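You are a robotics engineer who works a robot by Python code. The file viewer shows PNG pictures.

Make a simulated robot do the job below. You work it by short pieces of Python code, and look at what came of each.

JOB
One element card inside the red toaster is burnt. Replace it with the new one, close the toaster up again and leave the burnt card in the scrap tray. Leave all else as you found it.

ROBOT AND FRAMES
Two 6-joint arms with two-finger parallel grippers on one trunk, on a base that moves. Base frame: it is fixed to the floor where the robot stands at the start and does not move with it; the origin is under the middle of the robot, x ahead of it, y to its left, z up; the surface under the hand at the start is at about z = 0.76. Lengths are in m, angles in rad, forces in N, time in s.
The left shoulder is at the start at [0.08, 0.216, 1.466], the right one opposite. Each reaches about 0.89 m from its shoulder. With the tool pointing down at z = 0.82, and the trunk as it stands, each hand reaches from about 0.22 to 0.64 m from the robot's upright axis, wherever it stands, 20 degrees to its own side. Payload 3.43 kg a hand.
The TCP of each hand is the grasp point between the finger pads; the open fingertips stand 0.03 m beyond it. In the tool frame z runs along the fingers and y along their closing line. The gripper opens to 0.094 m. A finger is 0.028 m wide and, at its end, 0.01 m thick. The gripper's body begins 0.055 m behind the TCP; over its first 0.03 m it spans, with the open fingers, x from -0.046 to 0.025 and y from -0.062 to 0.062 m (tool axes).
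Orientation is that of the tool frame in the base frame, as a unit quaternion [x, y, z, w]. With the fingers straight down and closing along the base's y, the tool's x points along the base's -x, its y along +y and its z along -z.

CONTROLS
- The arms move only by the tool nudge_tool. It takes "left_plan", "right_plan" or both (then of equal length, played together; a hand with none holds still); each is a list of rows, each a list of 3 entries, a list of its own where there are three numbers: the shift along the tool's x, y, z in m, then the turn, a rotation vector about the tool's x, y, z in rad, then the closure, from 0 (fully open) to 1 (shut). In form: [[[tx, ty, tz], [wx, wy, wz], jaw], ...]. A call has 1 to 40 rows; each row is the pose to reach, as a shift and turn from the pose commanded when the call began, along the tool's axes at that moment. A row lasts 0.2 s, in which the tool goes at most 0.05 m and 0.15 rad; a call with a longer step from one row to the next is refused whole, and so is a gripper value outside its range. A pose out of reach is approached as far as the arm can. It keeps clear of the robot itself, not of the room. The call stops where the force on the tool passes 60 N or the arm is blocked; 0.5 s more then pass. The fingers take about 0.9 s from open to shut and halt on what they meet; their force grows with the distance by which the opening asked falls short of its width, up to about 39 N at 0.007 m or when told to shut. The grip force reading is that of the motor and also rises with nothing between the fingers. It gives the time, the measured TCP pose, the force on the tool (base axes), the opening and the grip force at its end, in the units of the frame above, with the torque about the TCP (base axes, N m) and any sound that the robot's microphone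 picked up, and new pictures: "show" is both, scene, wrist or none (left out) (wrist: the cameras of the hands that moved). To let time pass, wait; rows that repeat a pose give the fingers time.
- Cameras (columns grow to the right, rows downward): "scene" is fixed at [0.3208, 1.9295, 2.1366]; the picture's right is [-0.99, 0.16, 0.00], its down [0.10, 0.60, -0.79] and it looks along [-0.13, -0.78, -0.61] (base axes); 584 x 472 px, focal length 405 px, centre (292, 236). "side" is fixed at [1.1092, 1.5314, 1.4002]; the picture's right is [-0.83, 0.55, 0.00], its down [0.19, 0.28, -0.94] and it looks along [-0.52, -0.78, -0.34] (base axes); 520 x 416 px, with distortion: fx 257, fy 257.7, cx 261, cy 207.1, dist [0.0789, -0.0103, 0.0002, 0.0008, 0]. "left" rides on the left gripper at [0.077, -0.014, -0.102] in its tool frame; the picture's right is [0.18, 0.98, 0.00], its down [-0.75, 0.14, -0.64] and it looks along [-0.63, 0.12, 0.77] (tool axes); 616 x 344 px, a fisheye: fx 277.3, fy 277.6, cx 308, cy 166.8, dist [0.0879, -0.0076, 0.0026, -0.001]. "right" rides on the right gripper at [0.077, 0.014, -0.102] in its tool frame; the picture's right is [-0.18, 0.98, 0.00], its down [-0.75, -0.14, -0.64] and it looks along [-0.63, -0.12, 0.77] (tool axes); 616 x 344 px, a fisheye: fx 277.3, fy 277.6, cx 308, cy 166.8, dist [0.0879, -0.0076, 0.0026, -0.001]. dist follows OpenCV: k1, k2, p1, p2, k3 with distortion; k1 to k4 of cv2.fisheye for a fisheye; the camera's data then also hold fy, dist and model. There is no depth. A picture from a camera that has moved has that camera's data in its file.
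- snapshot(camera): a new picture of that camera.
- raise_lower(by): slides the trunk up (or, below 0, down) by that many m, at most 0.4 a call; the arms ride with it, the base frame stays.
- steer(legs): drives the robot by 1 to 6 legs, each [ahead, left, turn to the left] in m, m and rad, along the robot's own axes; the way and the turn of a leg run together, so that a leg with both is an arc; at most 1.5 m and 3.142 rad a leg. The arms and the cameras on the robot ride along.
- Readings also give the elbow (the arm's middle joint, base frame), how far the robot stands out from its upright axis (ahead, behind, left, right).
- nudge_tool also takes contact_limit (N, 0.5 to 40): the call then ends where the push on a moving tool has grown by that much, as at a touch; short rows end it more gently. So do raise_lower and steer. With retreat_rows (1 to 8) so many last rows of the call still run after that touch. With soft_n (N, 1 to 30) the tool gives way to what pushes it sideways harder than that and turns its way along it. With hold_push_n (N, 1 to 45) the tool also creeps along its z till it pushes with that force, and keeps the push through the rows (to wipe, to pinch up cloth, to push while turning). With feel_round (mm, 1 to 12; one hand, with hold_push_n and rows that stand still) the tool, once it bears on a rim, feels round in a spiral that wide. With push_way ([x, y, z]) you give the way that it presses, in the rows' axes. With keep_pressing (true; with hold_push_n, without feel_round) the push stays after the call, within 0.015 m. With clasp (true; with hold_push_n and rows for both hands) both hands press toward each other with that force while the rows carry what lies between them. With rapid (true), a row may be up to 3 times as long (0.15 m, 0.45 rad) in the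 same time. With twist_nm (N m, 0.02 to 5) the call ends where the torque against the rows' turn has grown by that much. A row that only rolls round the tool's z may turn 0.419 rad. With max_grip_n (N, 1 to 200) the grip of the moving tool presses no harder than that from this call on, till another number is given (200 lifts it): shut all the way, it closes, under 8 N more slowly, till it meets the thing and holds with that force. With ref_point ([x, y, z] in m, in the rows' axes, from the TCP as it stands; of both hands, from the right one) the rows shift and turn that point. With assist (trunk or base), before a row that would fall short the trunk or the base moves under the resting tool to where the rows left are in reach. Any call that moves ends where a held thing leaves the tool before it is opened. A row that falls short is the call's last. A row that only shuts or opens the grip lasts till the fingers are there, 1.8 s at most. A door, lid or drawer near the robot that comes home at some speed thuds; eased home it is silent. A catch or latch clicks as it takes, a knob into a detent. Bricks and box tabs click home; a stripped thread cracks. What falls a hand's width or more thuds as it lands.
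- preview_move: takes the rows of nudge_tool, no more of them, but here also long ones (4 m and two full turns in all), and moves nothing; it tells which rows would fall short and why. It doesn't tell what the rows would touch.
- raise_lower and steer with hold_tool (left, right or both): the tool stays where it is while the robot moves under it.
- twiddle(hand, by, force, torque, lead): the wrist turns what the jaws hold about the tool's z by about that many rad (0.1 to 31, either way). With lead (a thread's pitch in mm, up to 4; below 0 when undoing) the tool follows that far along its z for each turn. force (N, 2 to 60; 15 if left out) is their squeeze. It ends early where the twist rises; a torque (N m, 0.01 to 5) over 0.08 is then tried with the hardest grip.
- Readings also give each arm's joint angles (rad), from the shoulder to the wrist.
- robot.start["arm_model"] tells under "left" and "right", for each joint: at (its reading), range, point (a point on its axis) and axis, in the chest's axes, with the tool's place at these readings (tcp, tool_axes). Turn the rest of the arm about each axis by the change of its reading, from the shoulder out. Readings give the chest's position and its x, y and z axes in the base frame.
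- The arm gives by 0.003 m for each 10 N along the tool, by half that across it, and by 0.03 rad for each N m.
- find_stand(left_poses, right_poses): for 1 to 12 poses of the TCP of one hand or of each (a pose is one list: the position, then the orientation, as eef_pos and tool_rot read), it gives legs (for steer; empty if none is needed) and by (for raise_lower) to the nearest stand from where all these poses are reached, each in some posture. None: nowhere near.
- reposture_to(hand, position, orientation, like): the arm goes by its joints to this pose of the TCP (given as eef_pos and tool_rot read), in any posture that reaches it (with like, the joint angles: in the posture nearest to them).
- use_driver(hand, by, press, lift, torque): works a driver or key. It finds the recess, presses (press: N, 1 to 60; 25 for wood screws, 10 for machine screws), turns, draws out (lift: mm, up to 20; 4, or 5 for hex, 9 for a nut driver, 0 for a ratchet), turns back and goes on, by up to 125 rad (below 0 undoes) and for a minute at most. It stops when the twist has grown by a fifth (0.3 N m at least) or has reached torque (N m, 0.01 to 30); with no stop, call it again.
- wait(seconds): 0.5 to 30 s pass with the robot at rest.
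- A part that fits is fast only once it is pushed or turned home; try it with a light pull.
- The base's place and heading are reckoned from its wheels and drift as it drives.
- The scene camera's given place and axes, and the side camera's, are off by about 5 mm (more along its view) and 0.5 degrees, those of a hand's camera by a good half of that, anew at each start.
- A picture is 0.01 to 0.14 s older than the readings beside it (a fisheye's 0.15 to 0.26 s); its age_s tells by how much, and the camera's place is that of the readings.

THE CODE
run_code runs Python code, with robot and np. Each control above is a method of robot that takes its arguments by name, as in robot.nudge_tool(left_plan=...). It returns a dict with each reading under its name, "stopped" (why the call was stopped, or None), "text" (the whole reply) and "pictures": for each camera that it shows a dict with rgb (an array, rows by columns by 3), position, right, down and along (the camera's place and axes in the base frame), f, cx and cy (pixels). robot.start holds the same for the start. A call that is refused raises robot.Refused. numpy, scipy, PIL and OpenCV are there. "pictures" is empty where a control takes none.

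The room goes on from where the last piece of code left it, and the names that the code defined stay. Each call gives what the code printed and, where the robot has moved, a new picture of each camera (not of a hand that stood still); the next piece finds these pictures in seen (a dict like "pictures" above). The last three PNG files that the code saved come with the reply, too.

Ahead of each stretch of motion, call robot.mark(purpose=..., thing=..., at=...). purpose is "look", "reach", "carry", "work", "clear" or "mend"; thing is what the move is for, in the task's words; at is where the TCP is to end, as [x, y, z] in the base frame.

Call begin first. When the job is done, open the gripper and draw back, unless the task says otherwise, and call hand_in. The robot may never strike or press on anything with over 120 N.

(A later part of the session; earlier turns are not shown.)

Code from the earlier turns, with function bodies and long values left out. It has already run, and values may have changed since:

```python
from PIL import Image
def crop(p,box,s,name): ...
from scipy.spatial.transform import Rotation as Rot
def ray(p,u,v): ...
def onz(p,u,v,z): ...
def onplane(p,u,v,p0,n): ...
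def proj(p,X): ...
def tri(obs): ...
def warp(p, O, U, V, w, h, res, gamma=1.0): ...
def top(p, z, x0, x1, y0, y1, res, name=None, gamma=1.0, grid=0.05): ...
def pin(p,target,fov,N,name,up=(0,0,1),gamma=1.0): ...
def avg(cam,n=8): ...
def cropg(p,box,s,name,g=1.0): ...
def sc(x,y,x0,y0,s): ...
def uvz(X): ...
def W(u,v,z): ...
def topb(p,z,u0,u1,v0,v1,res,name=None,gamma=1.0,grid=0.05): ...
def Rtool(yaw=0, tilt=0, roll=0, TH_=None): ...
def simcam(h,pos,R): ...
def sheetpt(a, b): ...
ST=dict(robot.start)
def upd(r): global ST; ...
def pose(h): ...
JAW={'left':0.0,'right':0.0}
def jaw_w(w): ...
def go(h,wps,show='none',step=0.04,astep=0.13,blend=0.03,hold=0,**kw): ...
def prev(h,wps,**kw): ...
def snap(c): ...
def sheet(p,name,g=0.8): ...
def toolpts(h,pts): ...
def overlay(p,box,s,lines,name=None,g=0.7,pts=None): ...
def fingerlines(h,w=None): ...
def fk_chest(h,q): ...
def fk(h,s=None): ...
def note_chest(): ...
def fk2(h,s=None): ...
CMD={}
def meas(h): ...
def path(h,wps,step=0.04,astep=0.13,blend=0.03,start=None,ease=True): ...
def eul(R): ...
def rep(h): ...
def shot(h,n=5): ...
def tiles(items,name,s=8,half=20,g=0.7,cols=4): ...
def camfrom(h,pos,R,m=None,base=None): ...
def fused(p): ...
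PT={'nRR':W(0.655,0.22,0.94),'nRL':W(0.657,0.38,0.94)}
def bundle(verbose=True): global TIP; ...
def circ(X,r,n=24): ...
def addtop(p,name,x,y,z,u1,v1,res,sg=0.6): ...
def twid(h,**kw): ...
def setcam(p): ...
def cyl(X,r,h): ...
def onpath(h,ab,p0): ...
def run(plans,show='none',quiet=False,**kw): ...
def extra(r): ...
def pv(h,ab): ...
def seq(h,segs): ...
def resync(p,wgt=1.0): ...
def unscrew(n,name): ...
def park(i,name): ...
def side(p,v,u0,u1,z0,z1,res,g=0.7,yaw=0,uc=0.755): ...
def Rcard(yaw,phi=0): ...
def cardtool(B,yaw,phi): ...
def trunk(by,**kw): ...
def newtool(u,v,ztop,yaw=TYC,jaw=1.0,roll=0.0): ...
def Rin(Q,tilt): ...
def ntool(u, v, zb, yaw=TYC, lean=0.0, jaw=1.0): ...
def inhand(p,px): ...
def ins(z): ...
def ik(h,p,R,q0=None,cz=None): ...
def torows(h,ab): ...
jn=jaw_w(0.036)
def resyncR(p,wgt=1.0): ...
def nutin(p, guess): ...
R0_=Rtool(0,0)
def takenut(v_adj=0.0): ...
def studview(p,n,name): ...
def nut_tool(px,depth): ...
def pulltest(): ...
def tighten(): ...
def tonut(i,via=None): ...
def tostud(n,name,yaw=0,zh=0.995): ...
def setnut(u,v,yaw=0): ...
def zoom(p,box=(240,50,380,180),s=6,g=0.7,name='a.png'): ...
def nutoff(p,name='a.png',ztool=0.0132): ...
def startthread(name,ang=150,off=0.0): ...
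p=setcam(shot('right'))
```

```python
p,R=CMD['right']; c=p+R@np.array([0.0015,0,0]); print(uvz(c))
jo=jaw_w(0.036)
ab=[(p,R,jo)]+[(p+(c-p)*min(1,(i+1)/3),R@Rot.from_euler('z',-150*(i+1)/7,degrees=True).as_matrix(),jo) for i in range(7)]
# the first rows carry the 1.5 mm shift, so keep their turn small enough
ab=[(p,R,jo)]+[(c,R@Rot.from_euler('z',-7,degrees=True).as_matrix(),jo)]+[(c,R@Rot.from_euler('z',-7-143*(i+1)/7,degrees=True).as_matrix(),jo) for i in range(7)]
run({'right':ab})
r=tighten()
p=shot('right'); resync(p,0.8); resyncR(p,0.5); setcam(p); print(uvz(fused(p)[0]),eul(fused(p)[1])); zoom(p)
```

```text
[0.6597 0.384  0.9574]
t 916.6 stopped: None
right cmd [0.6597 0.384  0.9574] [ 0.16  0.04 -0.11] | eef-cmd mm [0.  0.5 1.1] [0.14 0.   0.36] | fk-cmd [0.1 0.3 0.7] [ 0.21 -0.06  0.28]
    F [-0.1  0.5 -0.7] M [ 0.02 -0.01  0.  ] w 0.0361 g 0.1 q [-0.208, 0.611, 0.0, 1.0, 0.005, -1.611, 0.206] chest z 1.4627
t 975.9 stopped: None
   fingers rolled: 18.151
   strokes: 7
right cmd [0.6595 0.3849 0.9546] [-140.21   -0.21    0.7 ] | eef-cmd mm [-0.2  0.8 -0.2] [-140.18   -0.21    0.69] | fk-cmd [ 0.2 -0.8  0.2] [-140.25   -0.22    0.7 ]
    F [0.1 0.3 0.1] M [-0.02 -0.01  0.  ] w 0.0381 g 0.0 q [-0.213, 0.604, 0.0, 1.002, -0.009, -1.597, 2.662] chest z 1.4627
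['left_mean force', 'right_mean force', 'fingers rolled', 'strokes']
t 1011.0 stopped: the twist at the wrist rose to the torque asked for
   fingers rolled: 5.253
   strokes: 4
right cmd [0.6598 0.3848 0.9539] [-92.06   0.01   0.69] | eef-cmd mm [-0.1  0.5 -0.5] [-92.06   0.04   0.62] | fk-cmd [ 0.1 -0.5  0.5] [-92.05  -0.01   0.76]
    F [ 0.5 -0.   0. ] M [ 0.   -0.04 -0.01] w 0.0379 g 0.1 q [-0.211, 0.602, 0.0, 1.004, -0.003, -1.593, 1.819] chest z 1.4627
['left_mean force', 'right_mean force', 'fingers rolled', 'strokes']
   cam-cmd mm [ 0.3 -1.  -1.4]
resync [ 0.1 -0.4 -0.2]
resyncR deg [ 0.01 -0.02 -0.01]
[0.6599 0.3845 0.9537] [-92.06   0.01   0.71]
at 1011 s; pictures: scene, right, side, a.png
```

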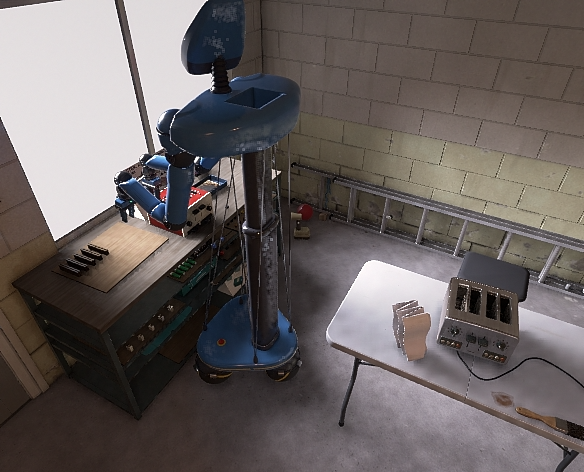

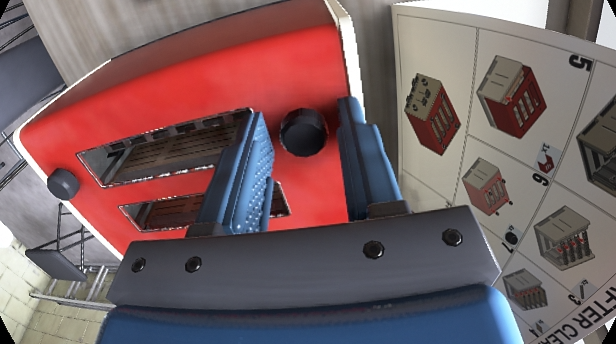

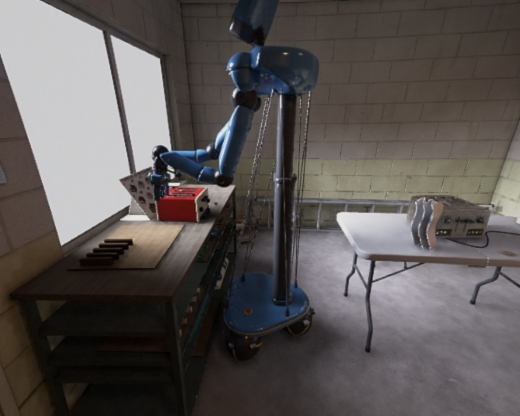

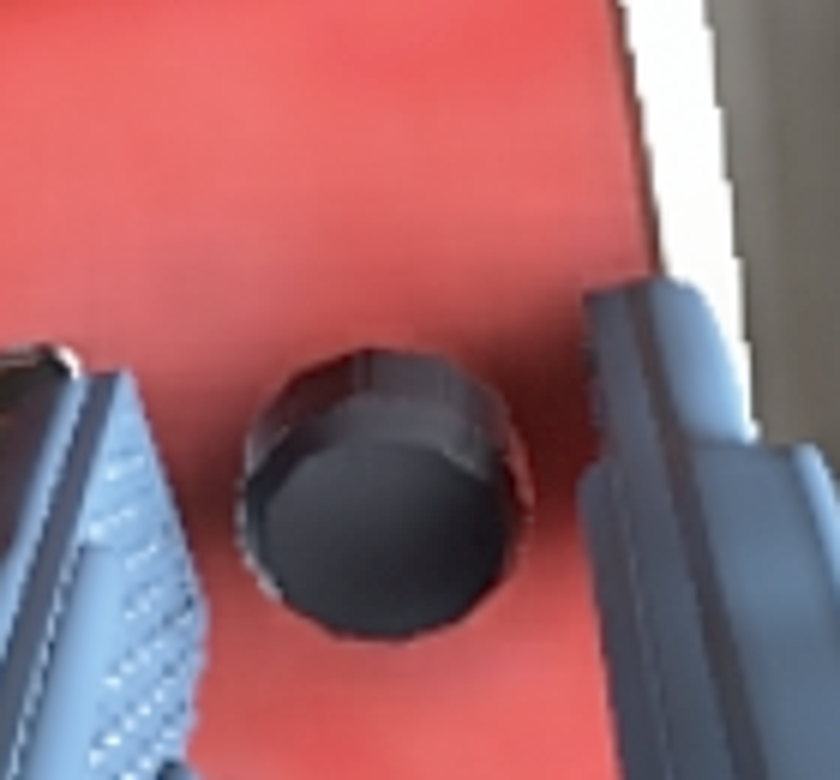

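```python
p=tonut(3)
```

```text
preview 23 every row is in reach
t 1015.7 stopped: None
right cmd [0.412  0.0745 0.815 ] [-0. -0.  0.] | eef-cmd mm [ 0.3 -2.2  0.4] [ 0.14 -0.    0.  ] | fk-cmd [ 0.3 -0.8  0.6] [ 0.2  -0.1   0.06]
    F [ 0.4 -1.2 -0.9] M [-0.01 -0.03  0.03] w 0.0362 g 0.0 q [0.579, 0.024, 0.0, 1.407, 0.0, -1.433, -0.581] chest z 1.4627
   cam-cmd mm [ 0.6 -0.7 -0.3]
resync [ 0.3 -1.   0.3]
resyncR deg [0.03 0.07 0.16]
[0.4123 0.0735 0.8153] [ 0.14 -0.06  0.03]
at 1016 s; pictures: scene, right, side, a.png
```

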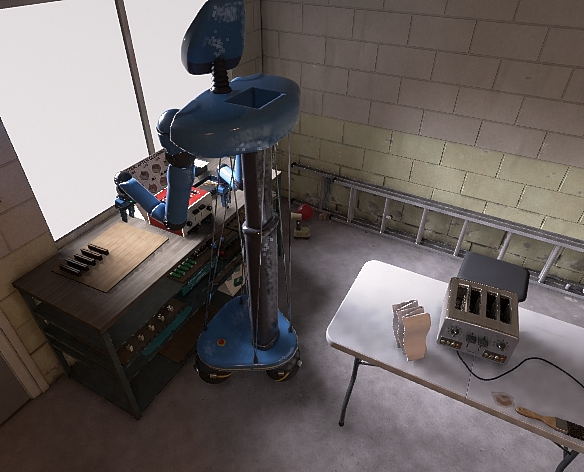

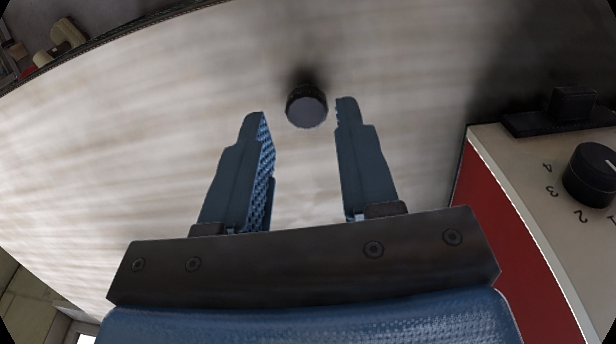

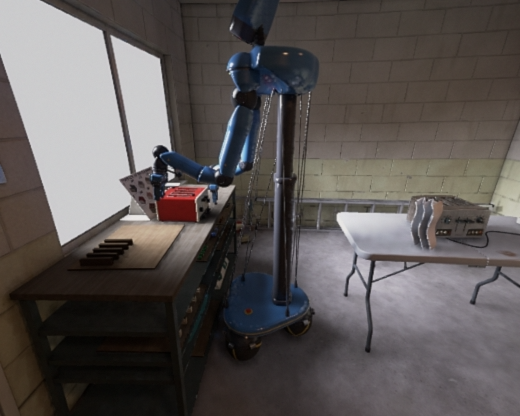

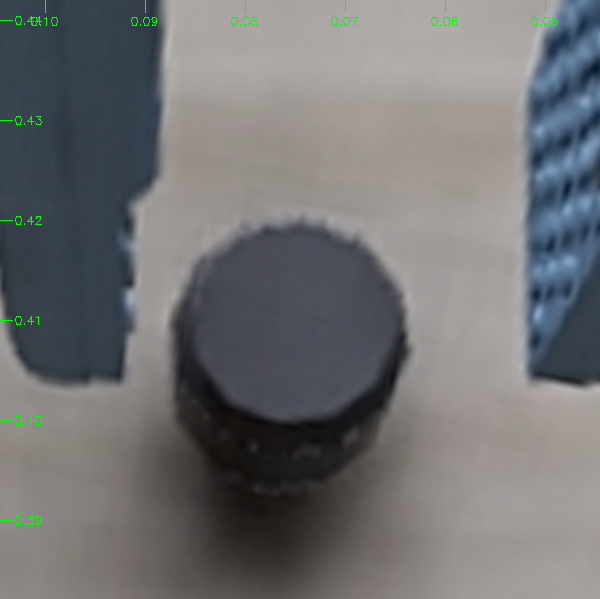

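```python
go('right',[(W(0.4098,0.0747,0.7925),R0_,jn)],step=0.012)
p=setcam(shot('right')); print(uvz(fused(p)[0]),eul(fused(p)[1])); Image.fromarray(nutoff(p)).save('a.png')
```

```text
t 1016.8 stopped: None
right cmd [0.4098 0.0747 0.7925] [ 0. -0. -0.] | eef-cmd mm [-0.7 -1.   0.7] [ 0.14 -0.11 -0.04] | fk-cmd [-0.1 -1.   0.4] [ 0.08 -0.05  0.03]
    F [ 0.4  0.1 -0.6] M [ 0.03  0.01 -0.01] w 0.0362 g 0.0 q [0.583, 0.037, 0.0, 1.318, 0.0, -1.356, -0.583] chest z 1.4627
   cam-cmd mm [ 0.1 -1.5 -0.4]
[0.4096 0.0738 0.7927] [ 0.09 -0.05  0.  ]
at 1017 s; pictures: scene, right, side, a.png
```

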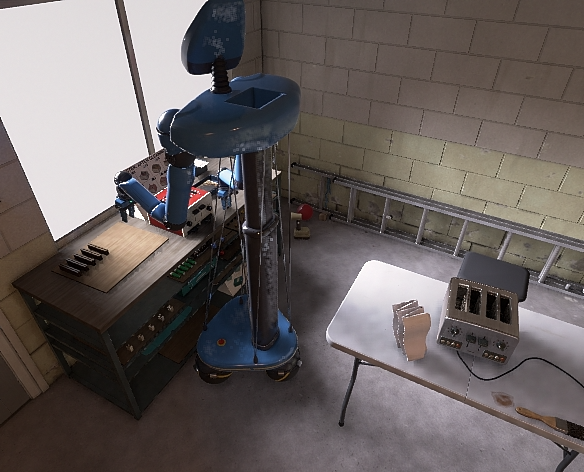

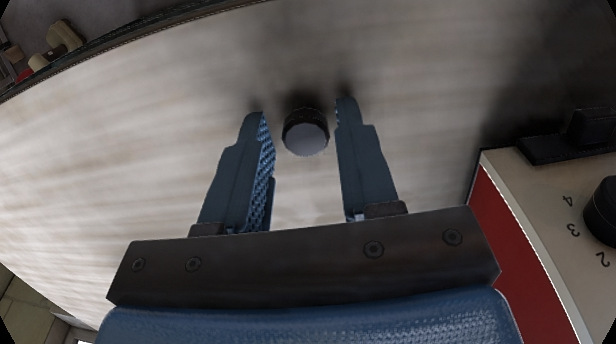

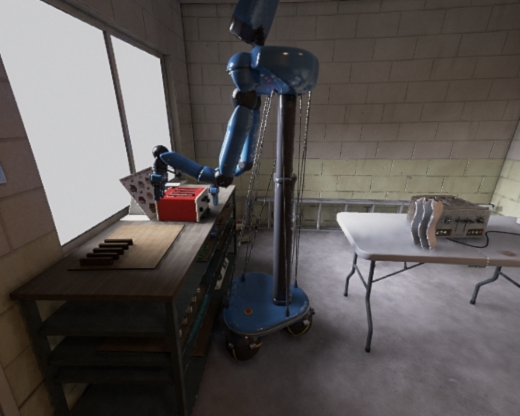

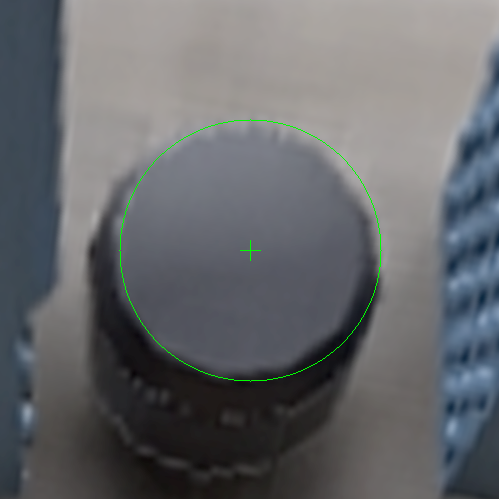

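```python
p=takenut(0.001); a=nutoff(p)
n=uvz(PT['nFR'])
if 0.022<ST['right_gripper_width']<0.026:
    p=tostud(n,'front-right',zh=0.98)
    if p is not None:
        studview(p,n,'a.png'); Image.fromarray(np.hstack([a,nutoff(p)])).save('b.png')
```

```text
t 1017.8 stopped: None
right cmd [0.4098 0.0757 0.7925] [ 0. -0. -0.] | eef-cmd mm [ 0.4 -0.4 -1. ] [ 0.14 -0.11 -0.04] | fk-cmd [ 0.8 -0.4 -0.4] [ 0.14 -0.1   0.06]
    F [-0.1 -0.7  0. ] M [ 0.    0.   -0.03] w 0.0241 g 19.1 q [0.578, 0.038, 0.0, 1.314, 0.0, -1.354, -0.579] chest z 1.4627
   cam-cmd mm [ 0.1 -1.7 -0.9]
preview 15 every row is in reach
t 1021.0 stopped: None
right cmd [0.4722 0.2243 0.98  ] [-0. -0.  0.] | eef-cmd mm [-1.3  0.6 -1.8] [ 0.14 -0.04  0.11] | fk-cmd [-1.3 -0.  -1. ] [ 0.08 -0.12  0.01]
    F [-0.3  0.3  0.1] M [-0.04  0.04  0.  ] w 0.0241 g 19.2 q [0.122, 0.035, 0.0, 1.911, 0.0, -1.948, -0.122] chest z 1.4627
   cam-cmd mm [-0.7  0.5 -2.1]
resync [-1.2  0.3 -1.5]
resyncR deg [0.06 0.09 0.09]
[0.4711 0.2246 0.9785] [ 0.08 -0.08  0.05]
at 1021 s; pictures: scene, right, side, a.png, b.png
```

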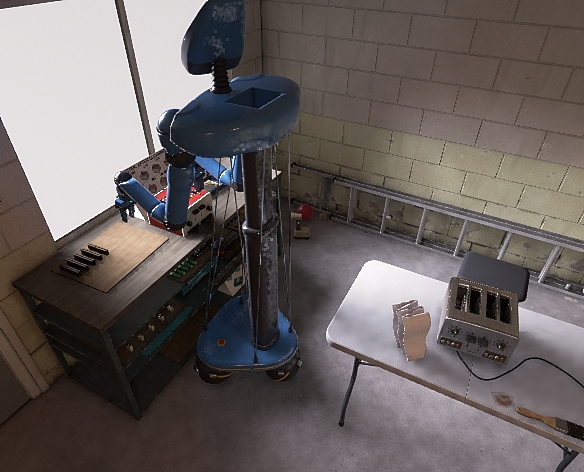

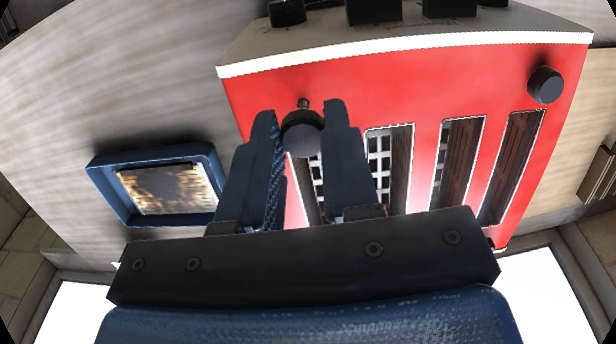

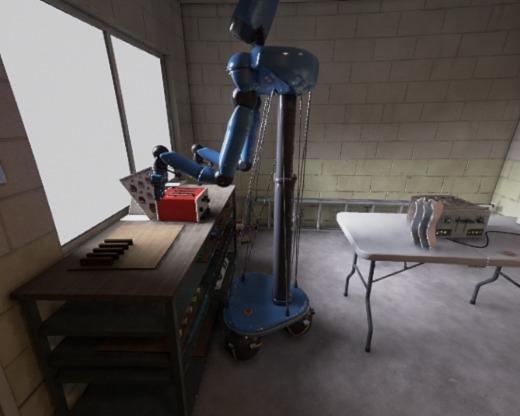

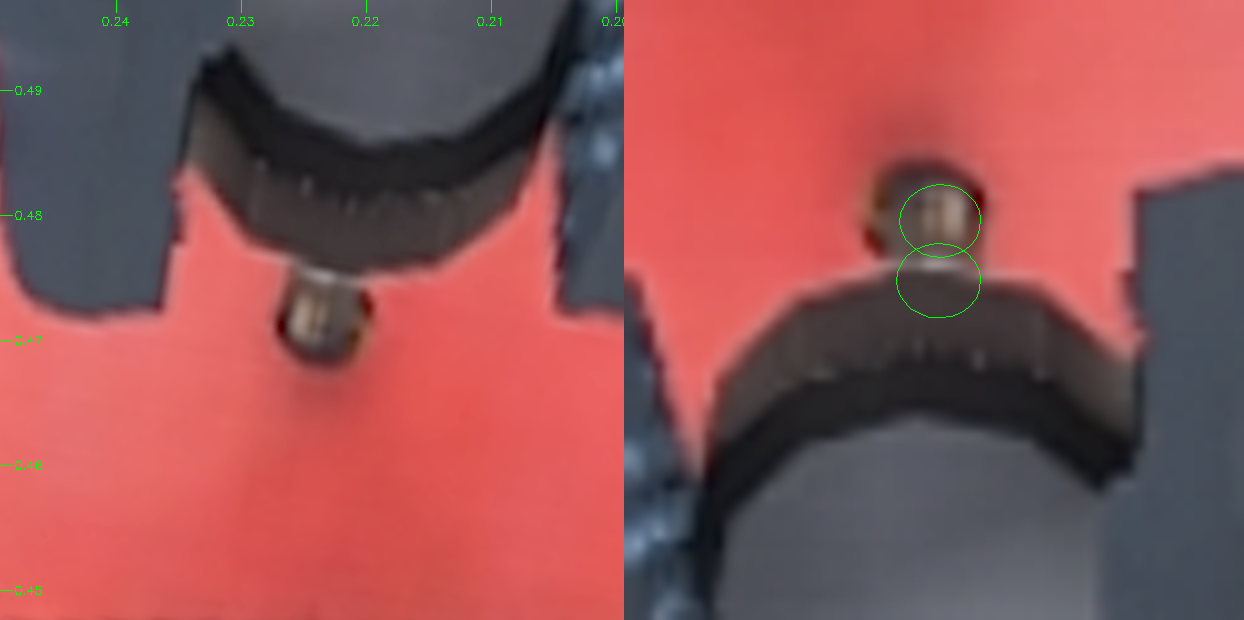

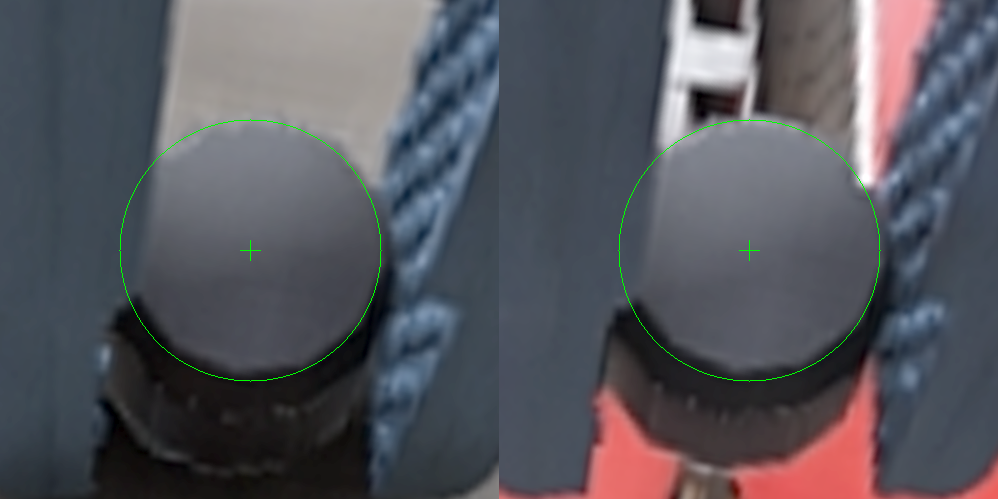

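```python
u,v=0.4716,0.2242
go('right',[(W(u,v,0.972),R0_,1),(W(u,v,0.966),R0_,1)],step=0.012,blend=0.003)
r=go('right',[(W(u,v,0.949),R0_,1)],step=0.0025,contact_limit=3)
z=meas('right')[0][2]; print('contact z',z)
if r['stopped'] and 0.955<z<0.961:
    startthread('front-right')
    if meas('right')[0][2]<0.958: pulltest()
p=setcam(shot('right')); print(uvz(fused(p)[0]),eul(fused(p)[1])); Image.fromarray(nutoff(p)).save('a.png')
```

```text
t 1021.7 stopped: None
right cmd [0.4716 0.2242 0.966 ] [-0. -0.  0.] | eef-cmd mm [ 0.8 -1.8 -1. ] [ 0.14 -0.11 -0.04] | fk-cmd [ 0.6 -0.8 -0.3] [ 0.2  -0.12  0.01]
    F [ 0.4 -0.2  0.2] M [-0.02 -0.01 -0.02] w 0.0241 g 18.7 q [0.124, 0.03, 0.0, 1.874, 0.0, -1.906, -0.126] chest z 1.4627
t 1023.4 stopped: stopped in row 6 (right hand): the force on the tool changed by as much as was asked; the commanded pose now lies on the row's line, as far along as the tool got
right cmd [0.4716 0.2242 0.9569] [-0. -0.  0.] | eef-cmd mm [ 0.2  0.1 -0.4] [ 0.14 -0.11 -0.04] | fk-cmd [ 0.9 -0.1  0.4] [-0.03 -0.12  0.01]
    F [-1.  -0.2  0.8] M [-0.01 -0.01 -0.01] w 0.0241 g 19.4 q [0.122, 0.026, 0.0, 1.852, 0.0, -1.88, -0.12] chest z 1.4626
contact z 0.9568684654415134
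  (cmd reset to measured)
t 1026.5 stopped: None
right cmd [0.4727 0.2242 0.9567] [-149.89    0.06   -0.21] | eef-cmd mm [-0.1  0.3  0.9] [-149.92    0.13   -0.22] | fk-cmd [ 0.1 -0.3 -0.9] [-149.86   -0.     -0.2 ]
    F [-1.5  1.3  2.8] M [ 0.07  0.03 -0.01] w 0.0241 g 18.8 q [0.124, 0.026, 0.0, 1.848, 0.003, -1.876, 2.494] chest z 1.4624
z 0.9566922739121229
t 1028.1 stopped: stopped in row 4 (right hand): the force on the tool changed by as much as was asked; the commanded pose now lies on the row's line, as far along as the tool got
right cmd [0.4727 0.2242 0.957 ] [-149.89    0.06   -0.21] | eef-cmd mm [-0.1  0.2  0.6] [-149.92    0.12   -0.11] | fk-cmd [-0.3  0.3 -0.6] [-149.88   -0.06   -0.08]
    F [-0.3  0.8  1.8] M [ 0.05 -0.03 -0.03] w 0.0239 g 18.8 q [0.122, 0.024, 0.0, 1.852, 0.002, -1.876, 2.496] chest z 1.4625
rose 0.0003179961495263228
   cam-cmd mm [-0.6 -0.7 -1.7]
[0.4725 0.2242 0.9565] [-149.9     0.02   -0.13]
at 1028 s; pictures: scene, right, side, a.png
```

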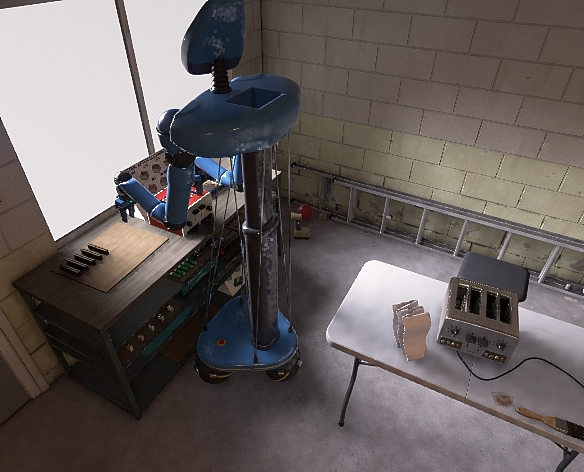

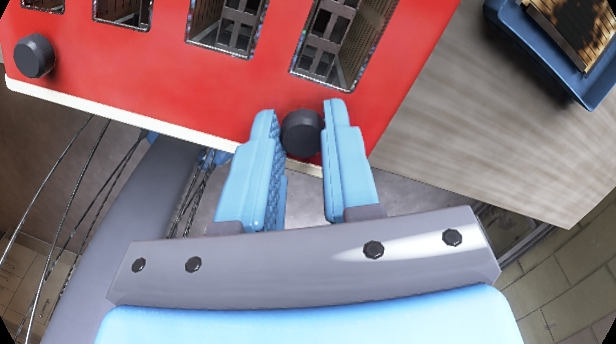

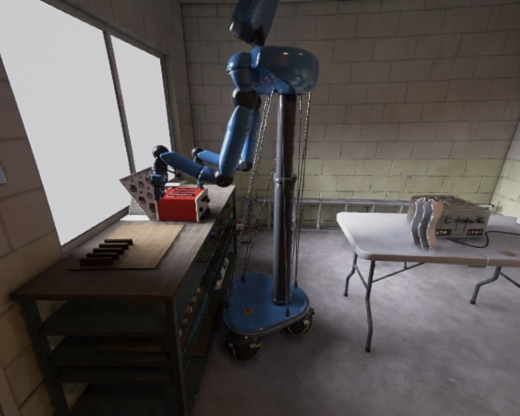

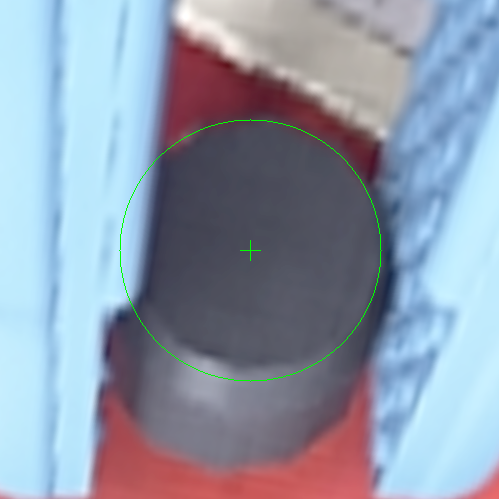

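```python
r=tighten()
p=shot('right'); resync(p,0.8); resyncR(p,0.5); setcam(p); print(uvz(fused(p)[0]),eul(fused(p)[1])); zoom(p)
```

```text
t 1095.0 stopped: None
   fingers rolled: 19.024
   strokes: 7
right cmd [0.472  0.2239 0.9514] [-160.65   -0.13   -0.45] | eef-cmd mm [-0.2 -0.2 -0.2] [-160.64   -0.05   -0.47] | fk-cmd [0.2 0.2 0.2] [-160.66   -0.22   -0.44]
    F [-0.5  0.  -0.7] M [-0.03  0.01 -0.01] w 0.038 g 0.1 q [0.127, 0.021, 0.0, 1.84, 0.009, -1.861, 2.681] chest z 1.4625
['left_mean force', 'right_mean force', 'fingers rolled', 'strokes']
t 1147.3 stopped: the twist at the wrist rose to the torque asked for
   fingers rolled: 4.241
   strokes: 4
right cmd [0.469  0.2204 0.9524] [-54.19  -0.4   -0.21] | eef-cmd mm [-0.4 -0.3 -0. ] [-54.15  -0.4   -0.25] | fk-cmd [0.4 0.3 0. ] [-54.24  -0.39  -0.18]
    F [-0.3  0.7 -0.1] M [-0.   -0.01 -0.02] w 0.0864 g 0.0 q [0.134, 0.019, 0.0, 1.845, 0.003, -1.871, 0.815] chest z 1.4625
['left_mean force', 'right_mean force', 'fingers rolled', 'strokes']
   cam-cmd mm [ 0.4  0.2 -1.6]
resync [ 0.2  0.1 -0.4]
resyncR deg [-0.02 -0.01 -0.03]
[0.4691 0.2206 0.952 ] [-54.22  -0.38  -0.22]
at 1147 s; pictures: scene, right, side, a.png
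```

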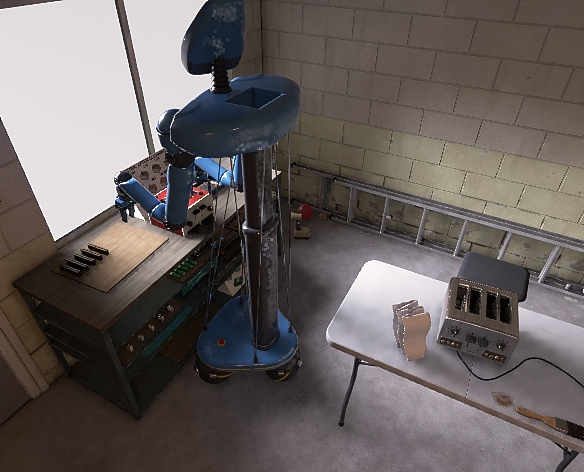

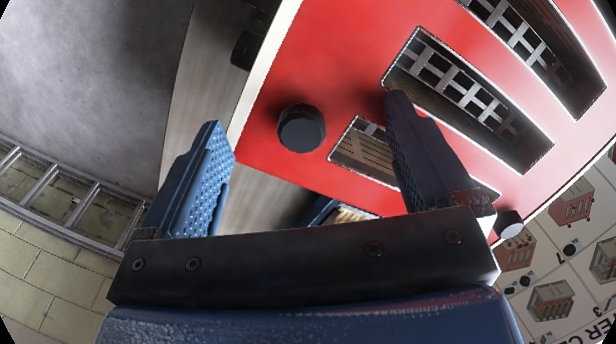

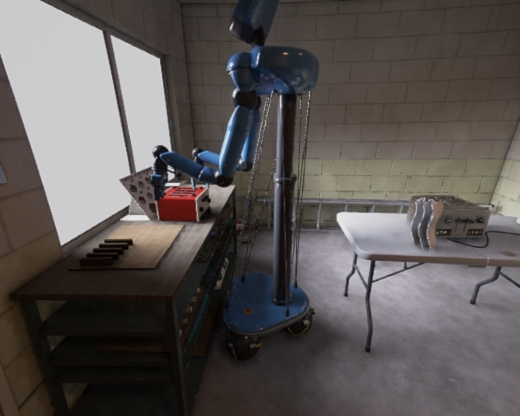

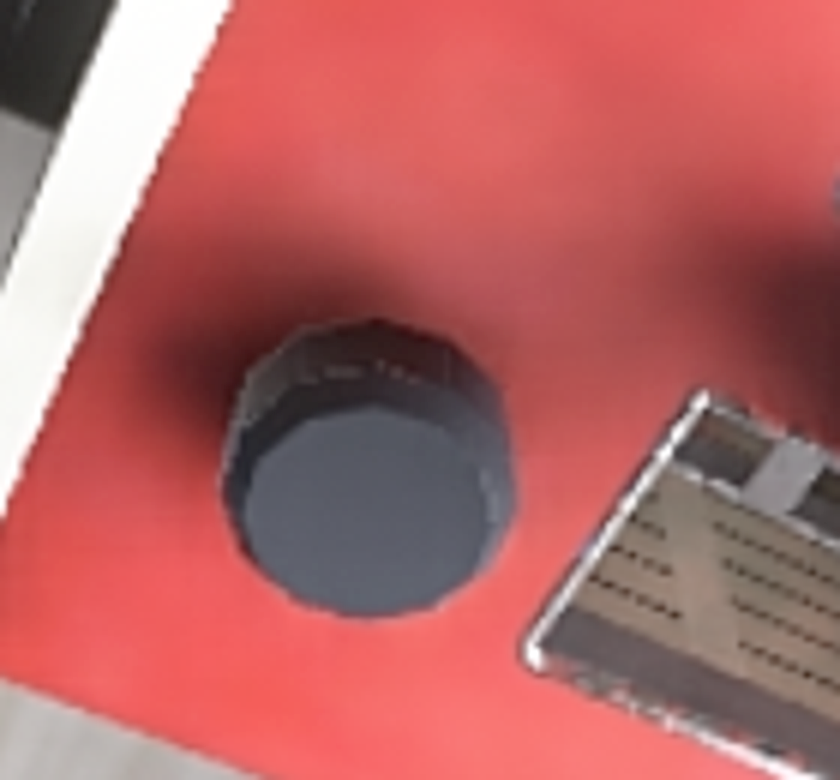

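```python
end=W(0.52,0.10,1.08)
robot.mark(purpose='clear',thing='closed toaster',at=end.tolist())
p,R=CMD['right']; c=uvz(p)
ab=path('right',[(W(c[0],c[1],0.975),R,JAW['right']),(end,Rtool(0,18),0.0)],step=0.03,blend=0.01); ab+=[ab[-1]]*2
pl,Rl=CMD['left']
if pv('right',ab):
    run({'right':ab,'left':[(pl,Rl,0.0)]*len(ab)})
    p=shot('right'); resync(p,0.8); resyncR(p,0.5); setcam(p)
    Image.fromarray(p['rgb'].astype(np.uint8)).resize((1232,688),Image.BICUBIC).save('a.png')
    topb(p,0.9389,0.40,0.72,0.16,0.45,0.0004,'b.png',0.8,0.05)
    q=shot('left'); Image.fromarray(q['rgb'].astype(np.uint8)).resize((1232,688),Image.BICUBIC).save('c.png')
```

```text
preview 12 every row is in reach
t 1149.8 stopped: None
right cmd [0.52 0.1  1.08] [ 0. 18.  0.] | eef-cmd mm [-1.1 -0.3  0.7] [ 0.46 18.15 -0.39] | fk-cmd [-1.6  0.3  0.2] [ 0.34 18.13 -0.32]
    F [ 0.1 -0.1  0.2] M [-0.01  0.01 -0.02] w 0.0931 g 0.1 q [0.457, 0.183, 0.0, 2.035, 0.143, -1.927, -0.391] chest z 1.4625
left cmd [0.56 0.66 1.02] [-0. 10.  0.] | eef-cmd mm [-0.4 -1.  -1.2] [-0.12 10.12  0.09] | fk-cmd [-0.8 -1.1 -1.7] [ 0.   10.02  0.08]
    F [1.4 0.3 0. ] M [ 0.01 -0.01  0.01] w 0.0935 g 0.0 q [-0.099, 0.202, 0.0, 1.82, -0.019, -1.848, 0.091] chest z 1.4625
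   cam-cmd mm [-3.3 -0.5  0.2]
resync [-1.8 -0.   0.4]
resyncR deg [-0.33 -0.15  0.27]
   cam-cmd mm [-0.6 -1.7 -1.5]
at 1150 s; pictures: scene, right, left, side, a.png, b.png, c.png
```

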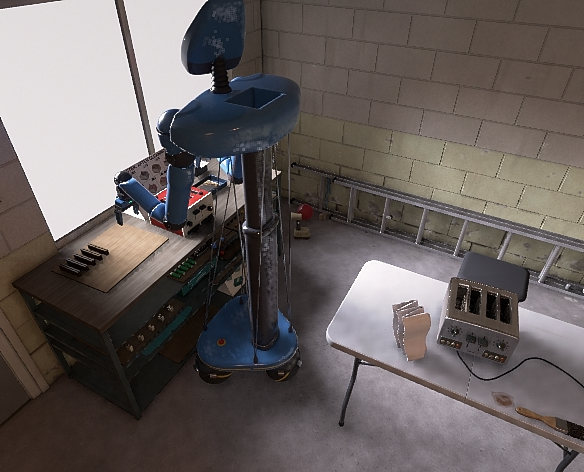

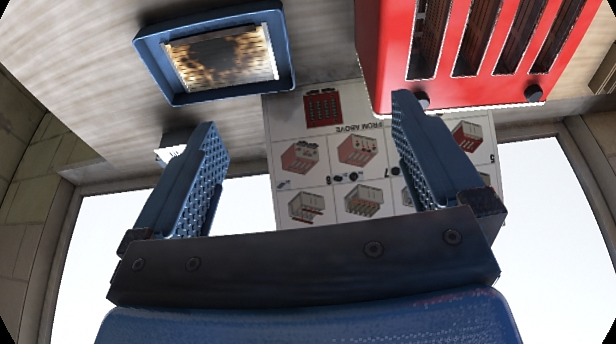

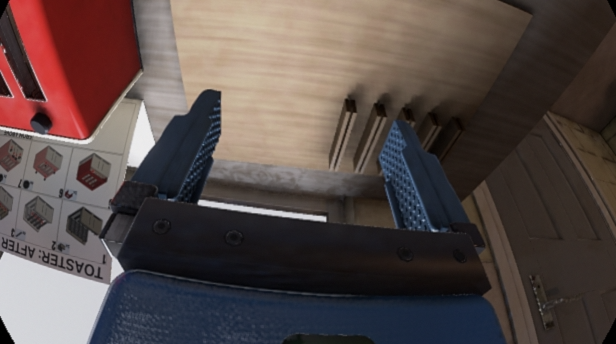

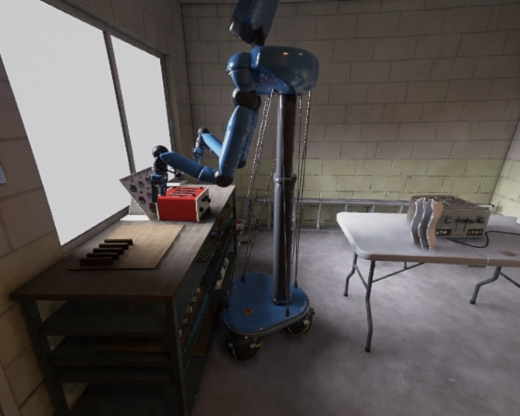

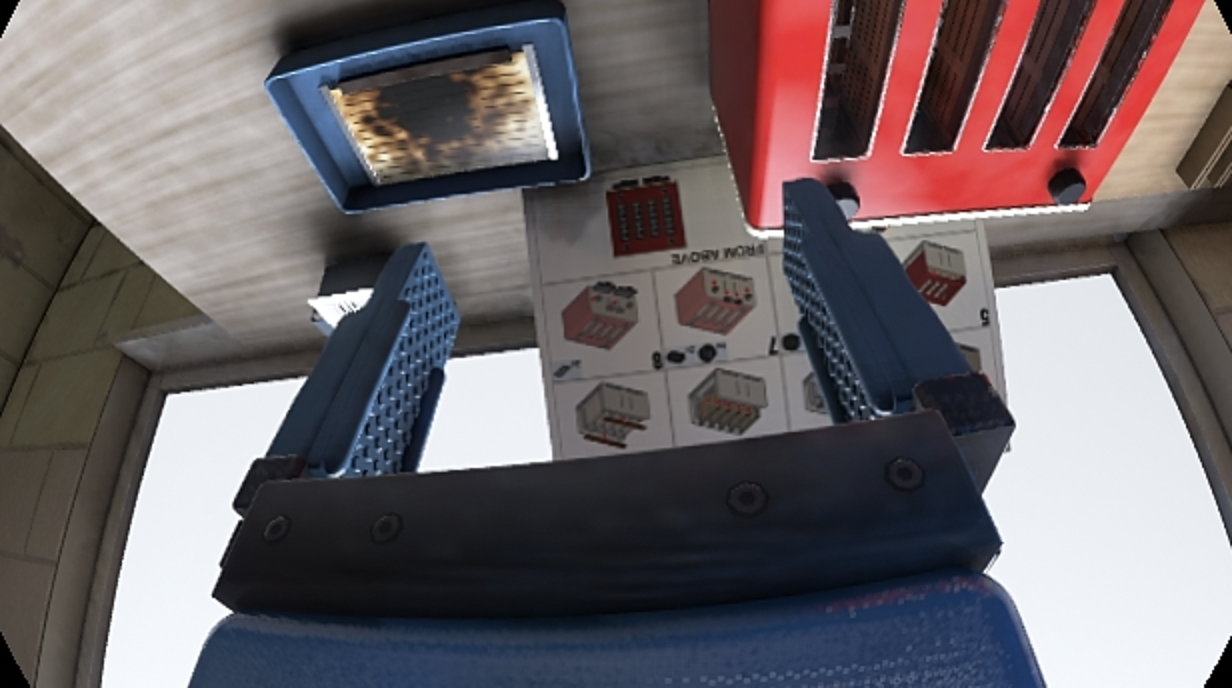

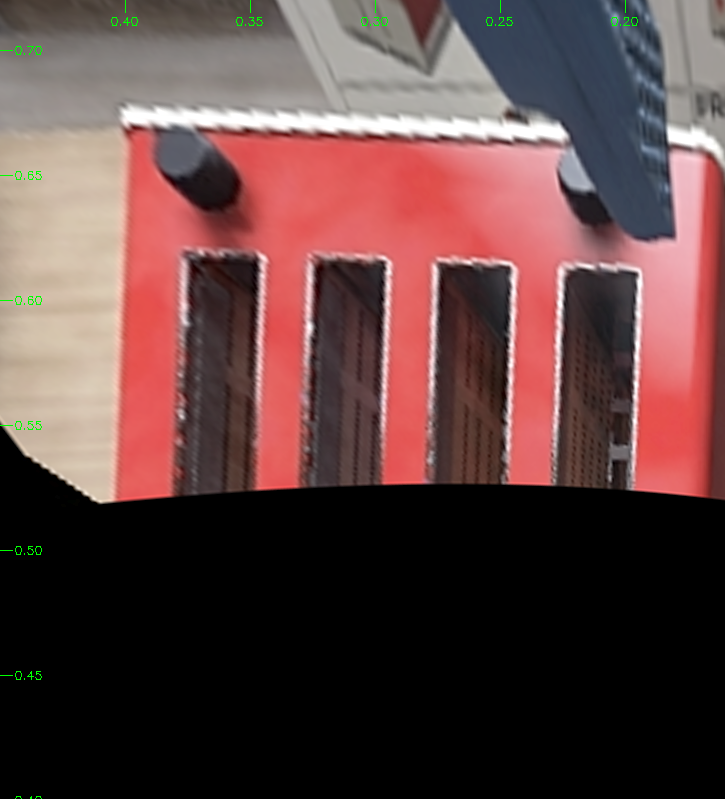

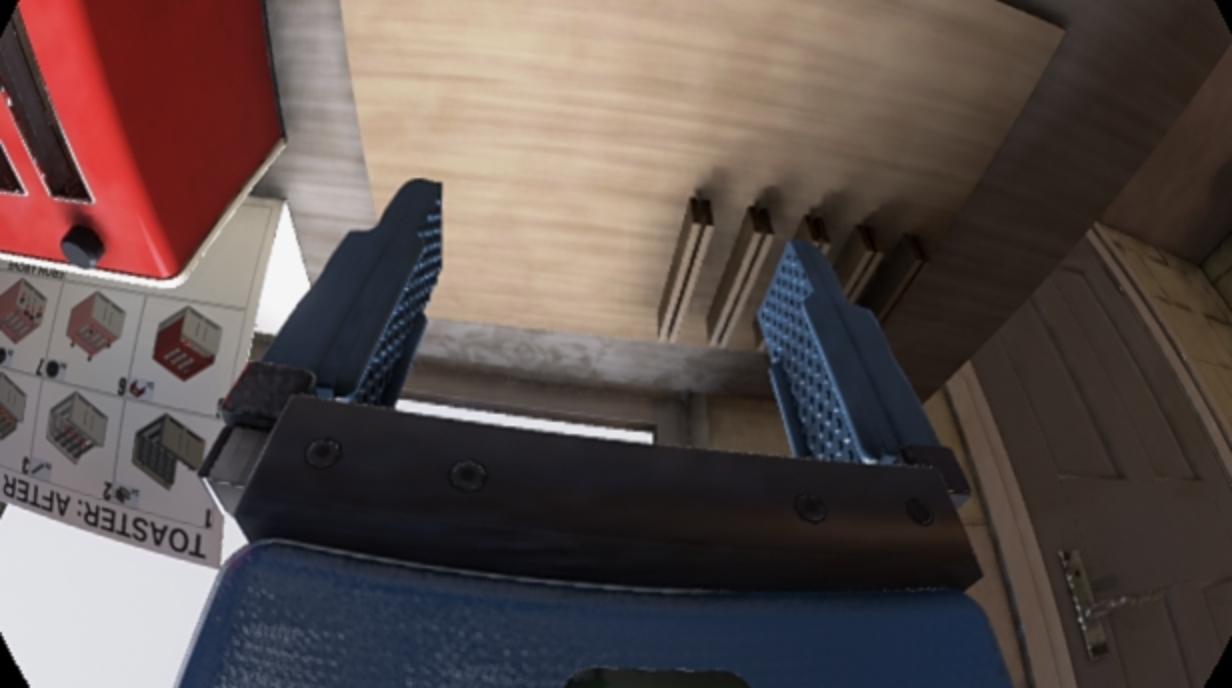

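```python
s=avg('side',6); c=avg('scene',6)
s0=robot.start['pictures']['side']['rgb']; c0=robot.start['pictures']['scene']['rgb']
def cr(a,box,k):
    im=Image.fromarray(np.asarray(a).astype(np.uint8)).crop(box); im=im.resize((im.width*k,im.height*k),Image.BICUBIC); return (255*(np.array(im)/255.)**0.75).astype(np.uint8)
Image.fromarray(np.vstack([cr(s0,(60,160,250,280),5),cr(s['rgb'],(60,160,250,280),5)])).save('a.png')
Image.fromarray(np.vstack([cr(c0,(40,140,290,300),4),cr(c['rgb'],(40,140,290,300),4)])).save('b.png')
Image.fromarray(np.hstack([np.asarray(c0).astype(np.uint8),np.asarray(c['rgb']).astype(np.uint8)])).save('c.png')
```

```text
at 1150 s; pictures: a.png, b.png, c.png
```

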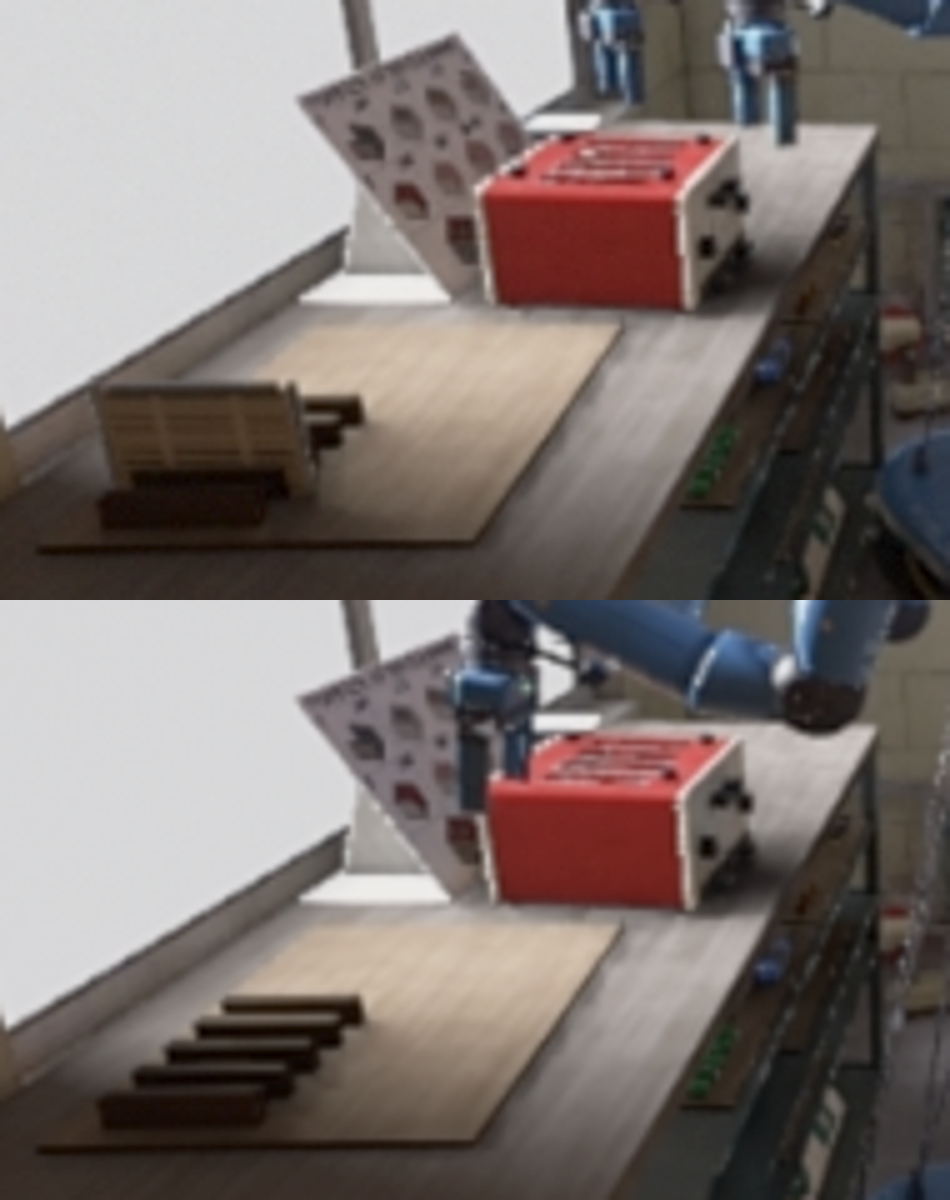

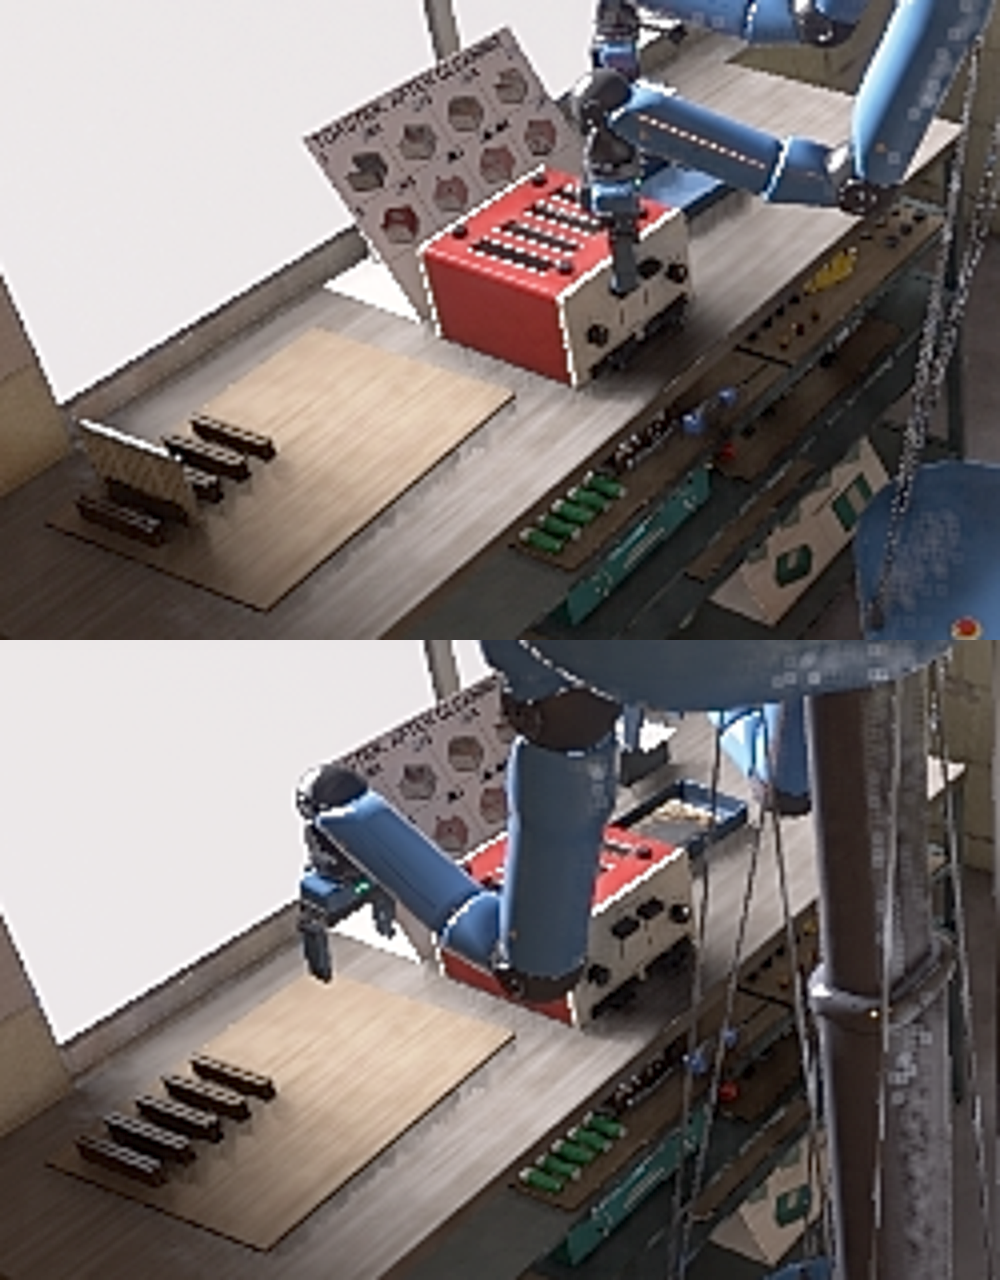

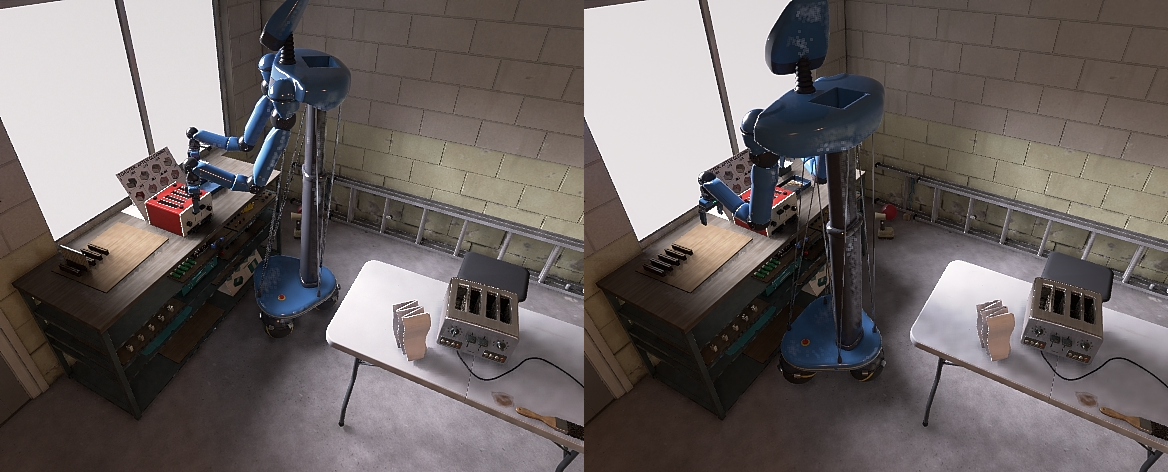

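Request:
hand_in()

```text
Handed in.
```

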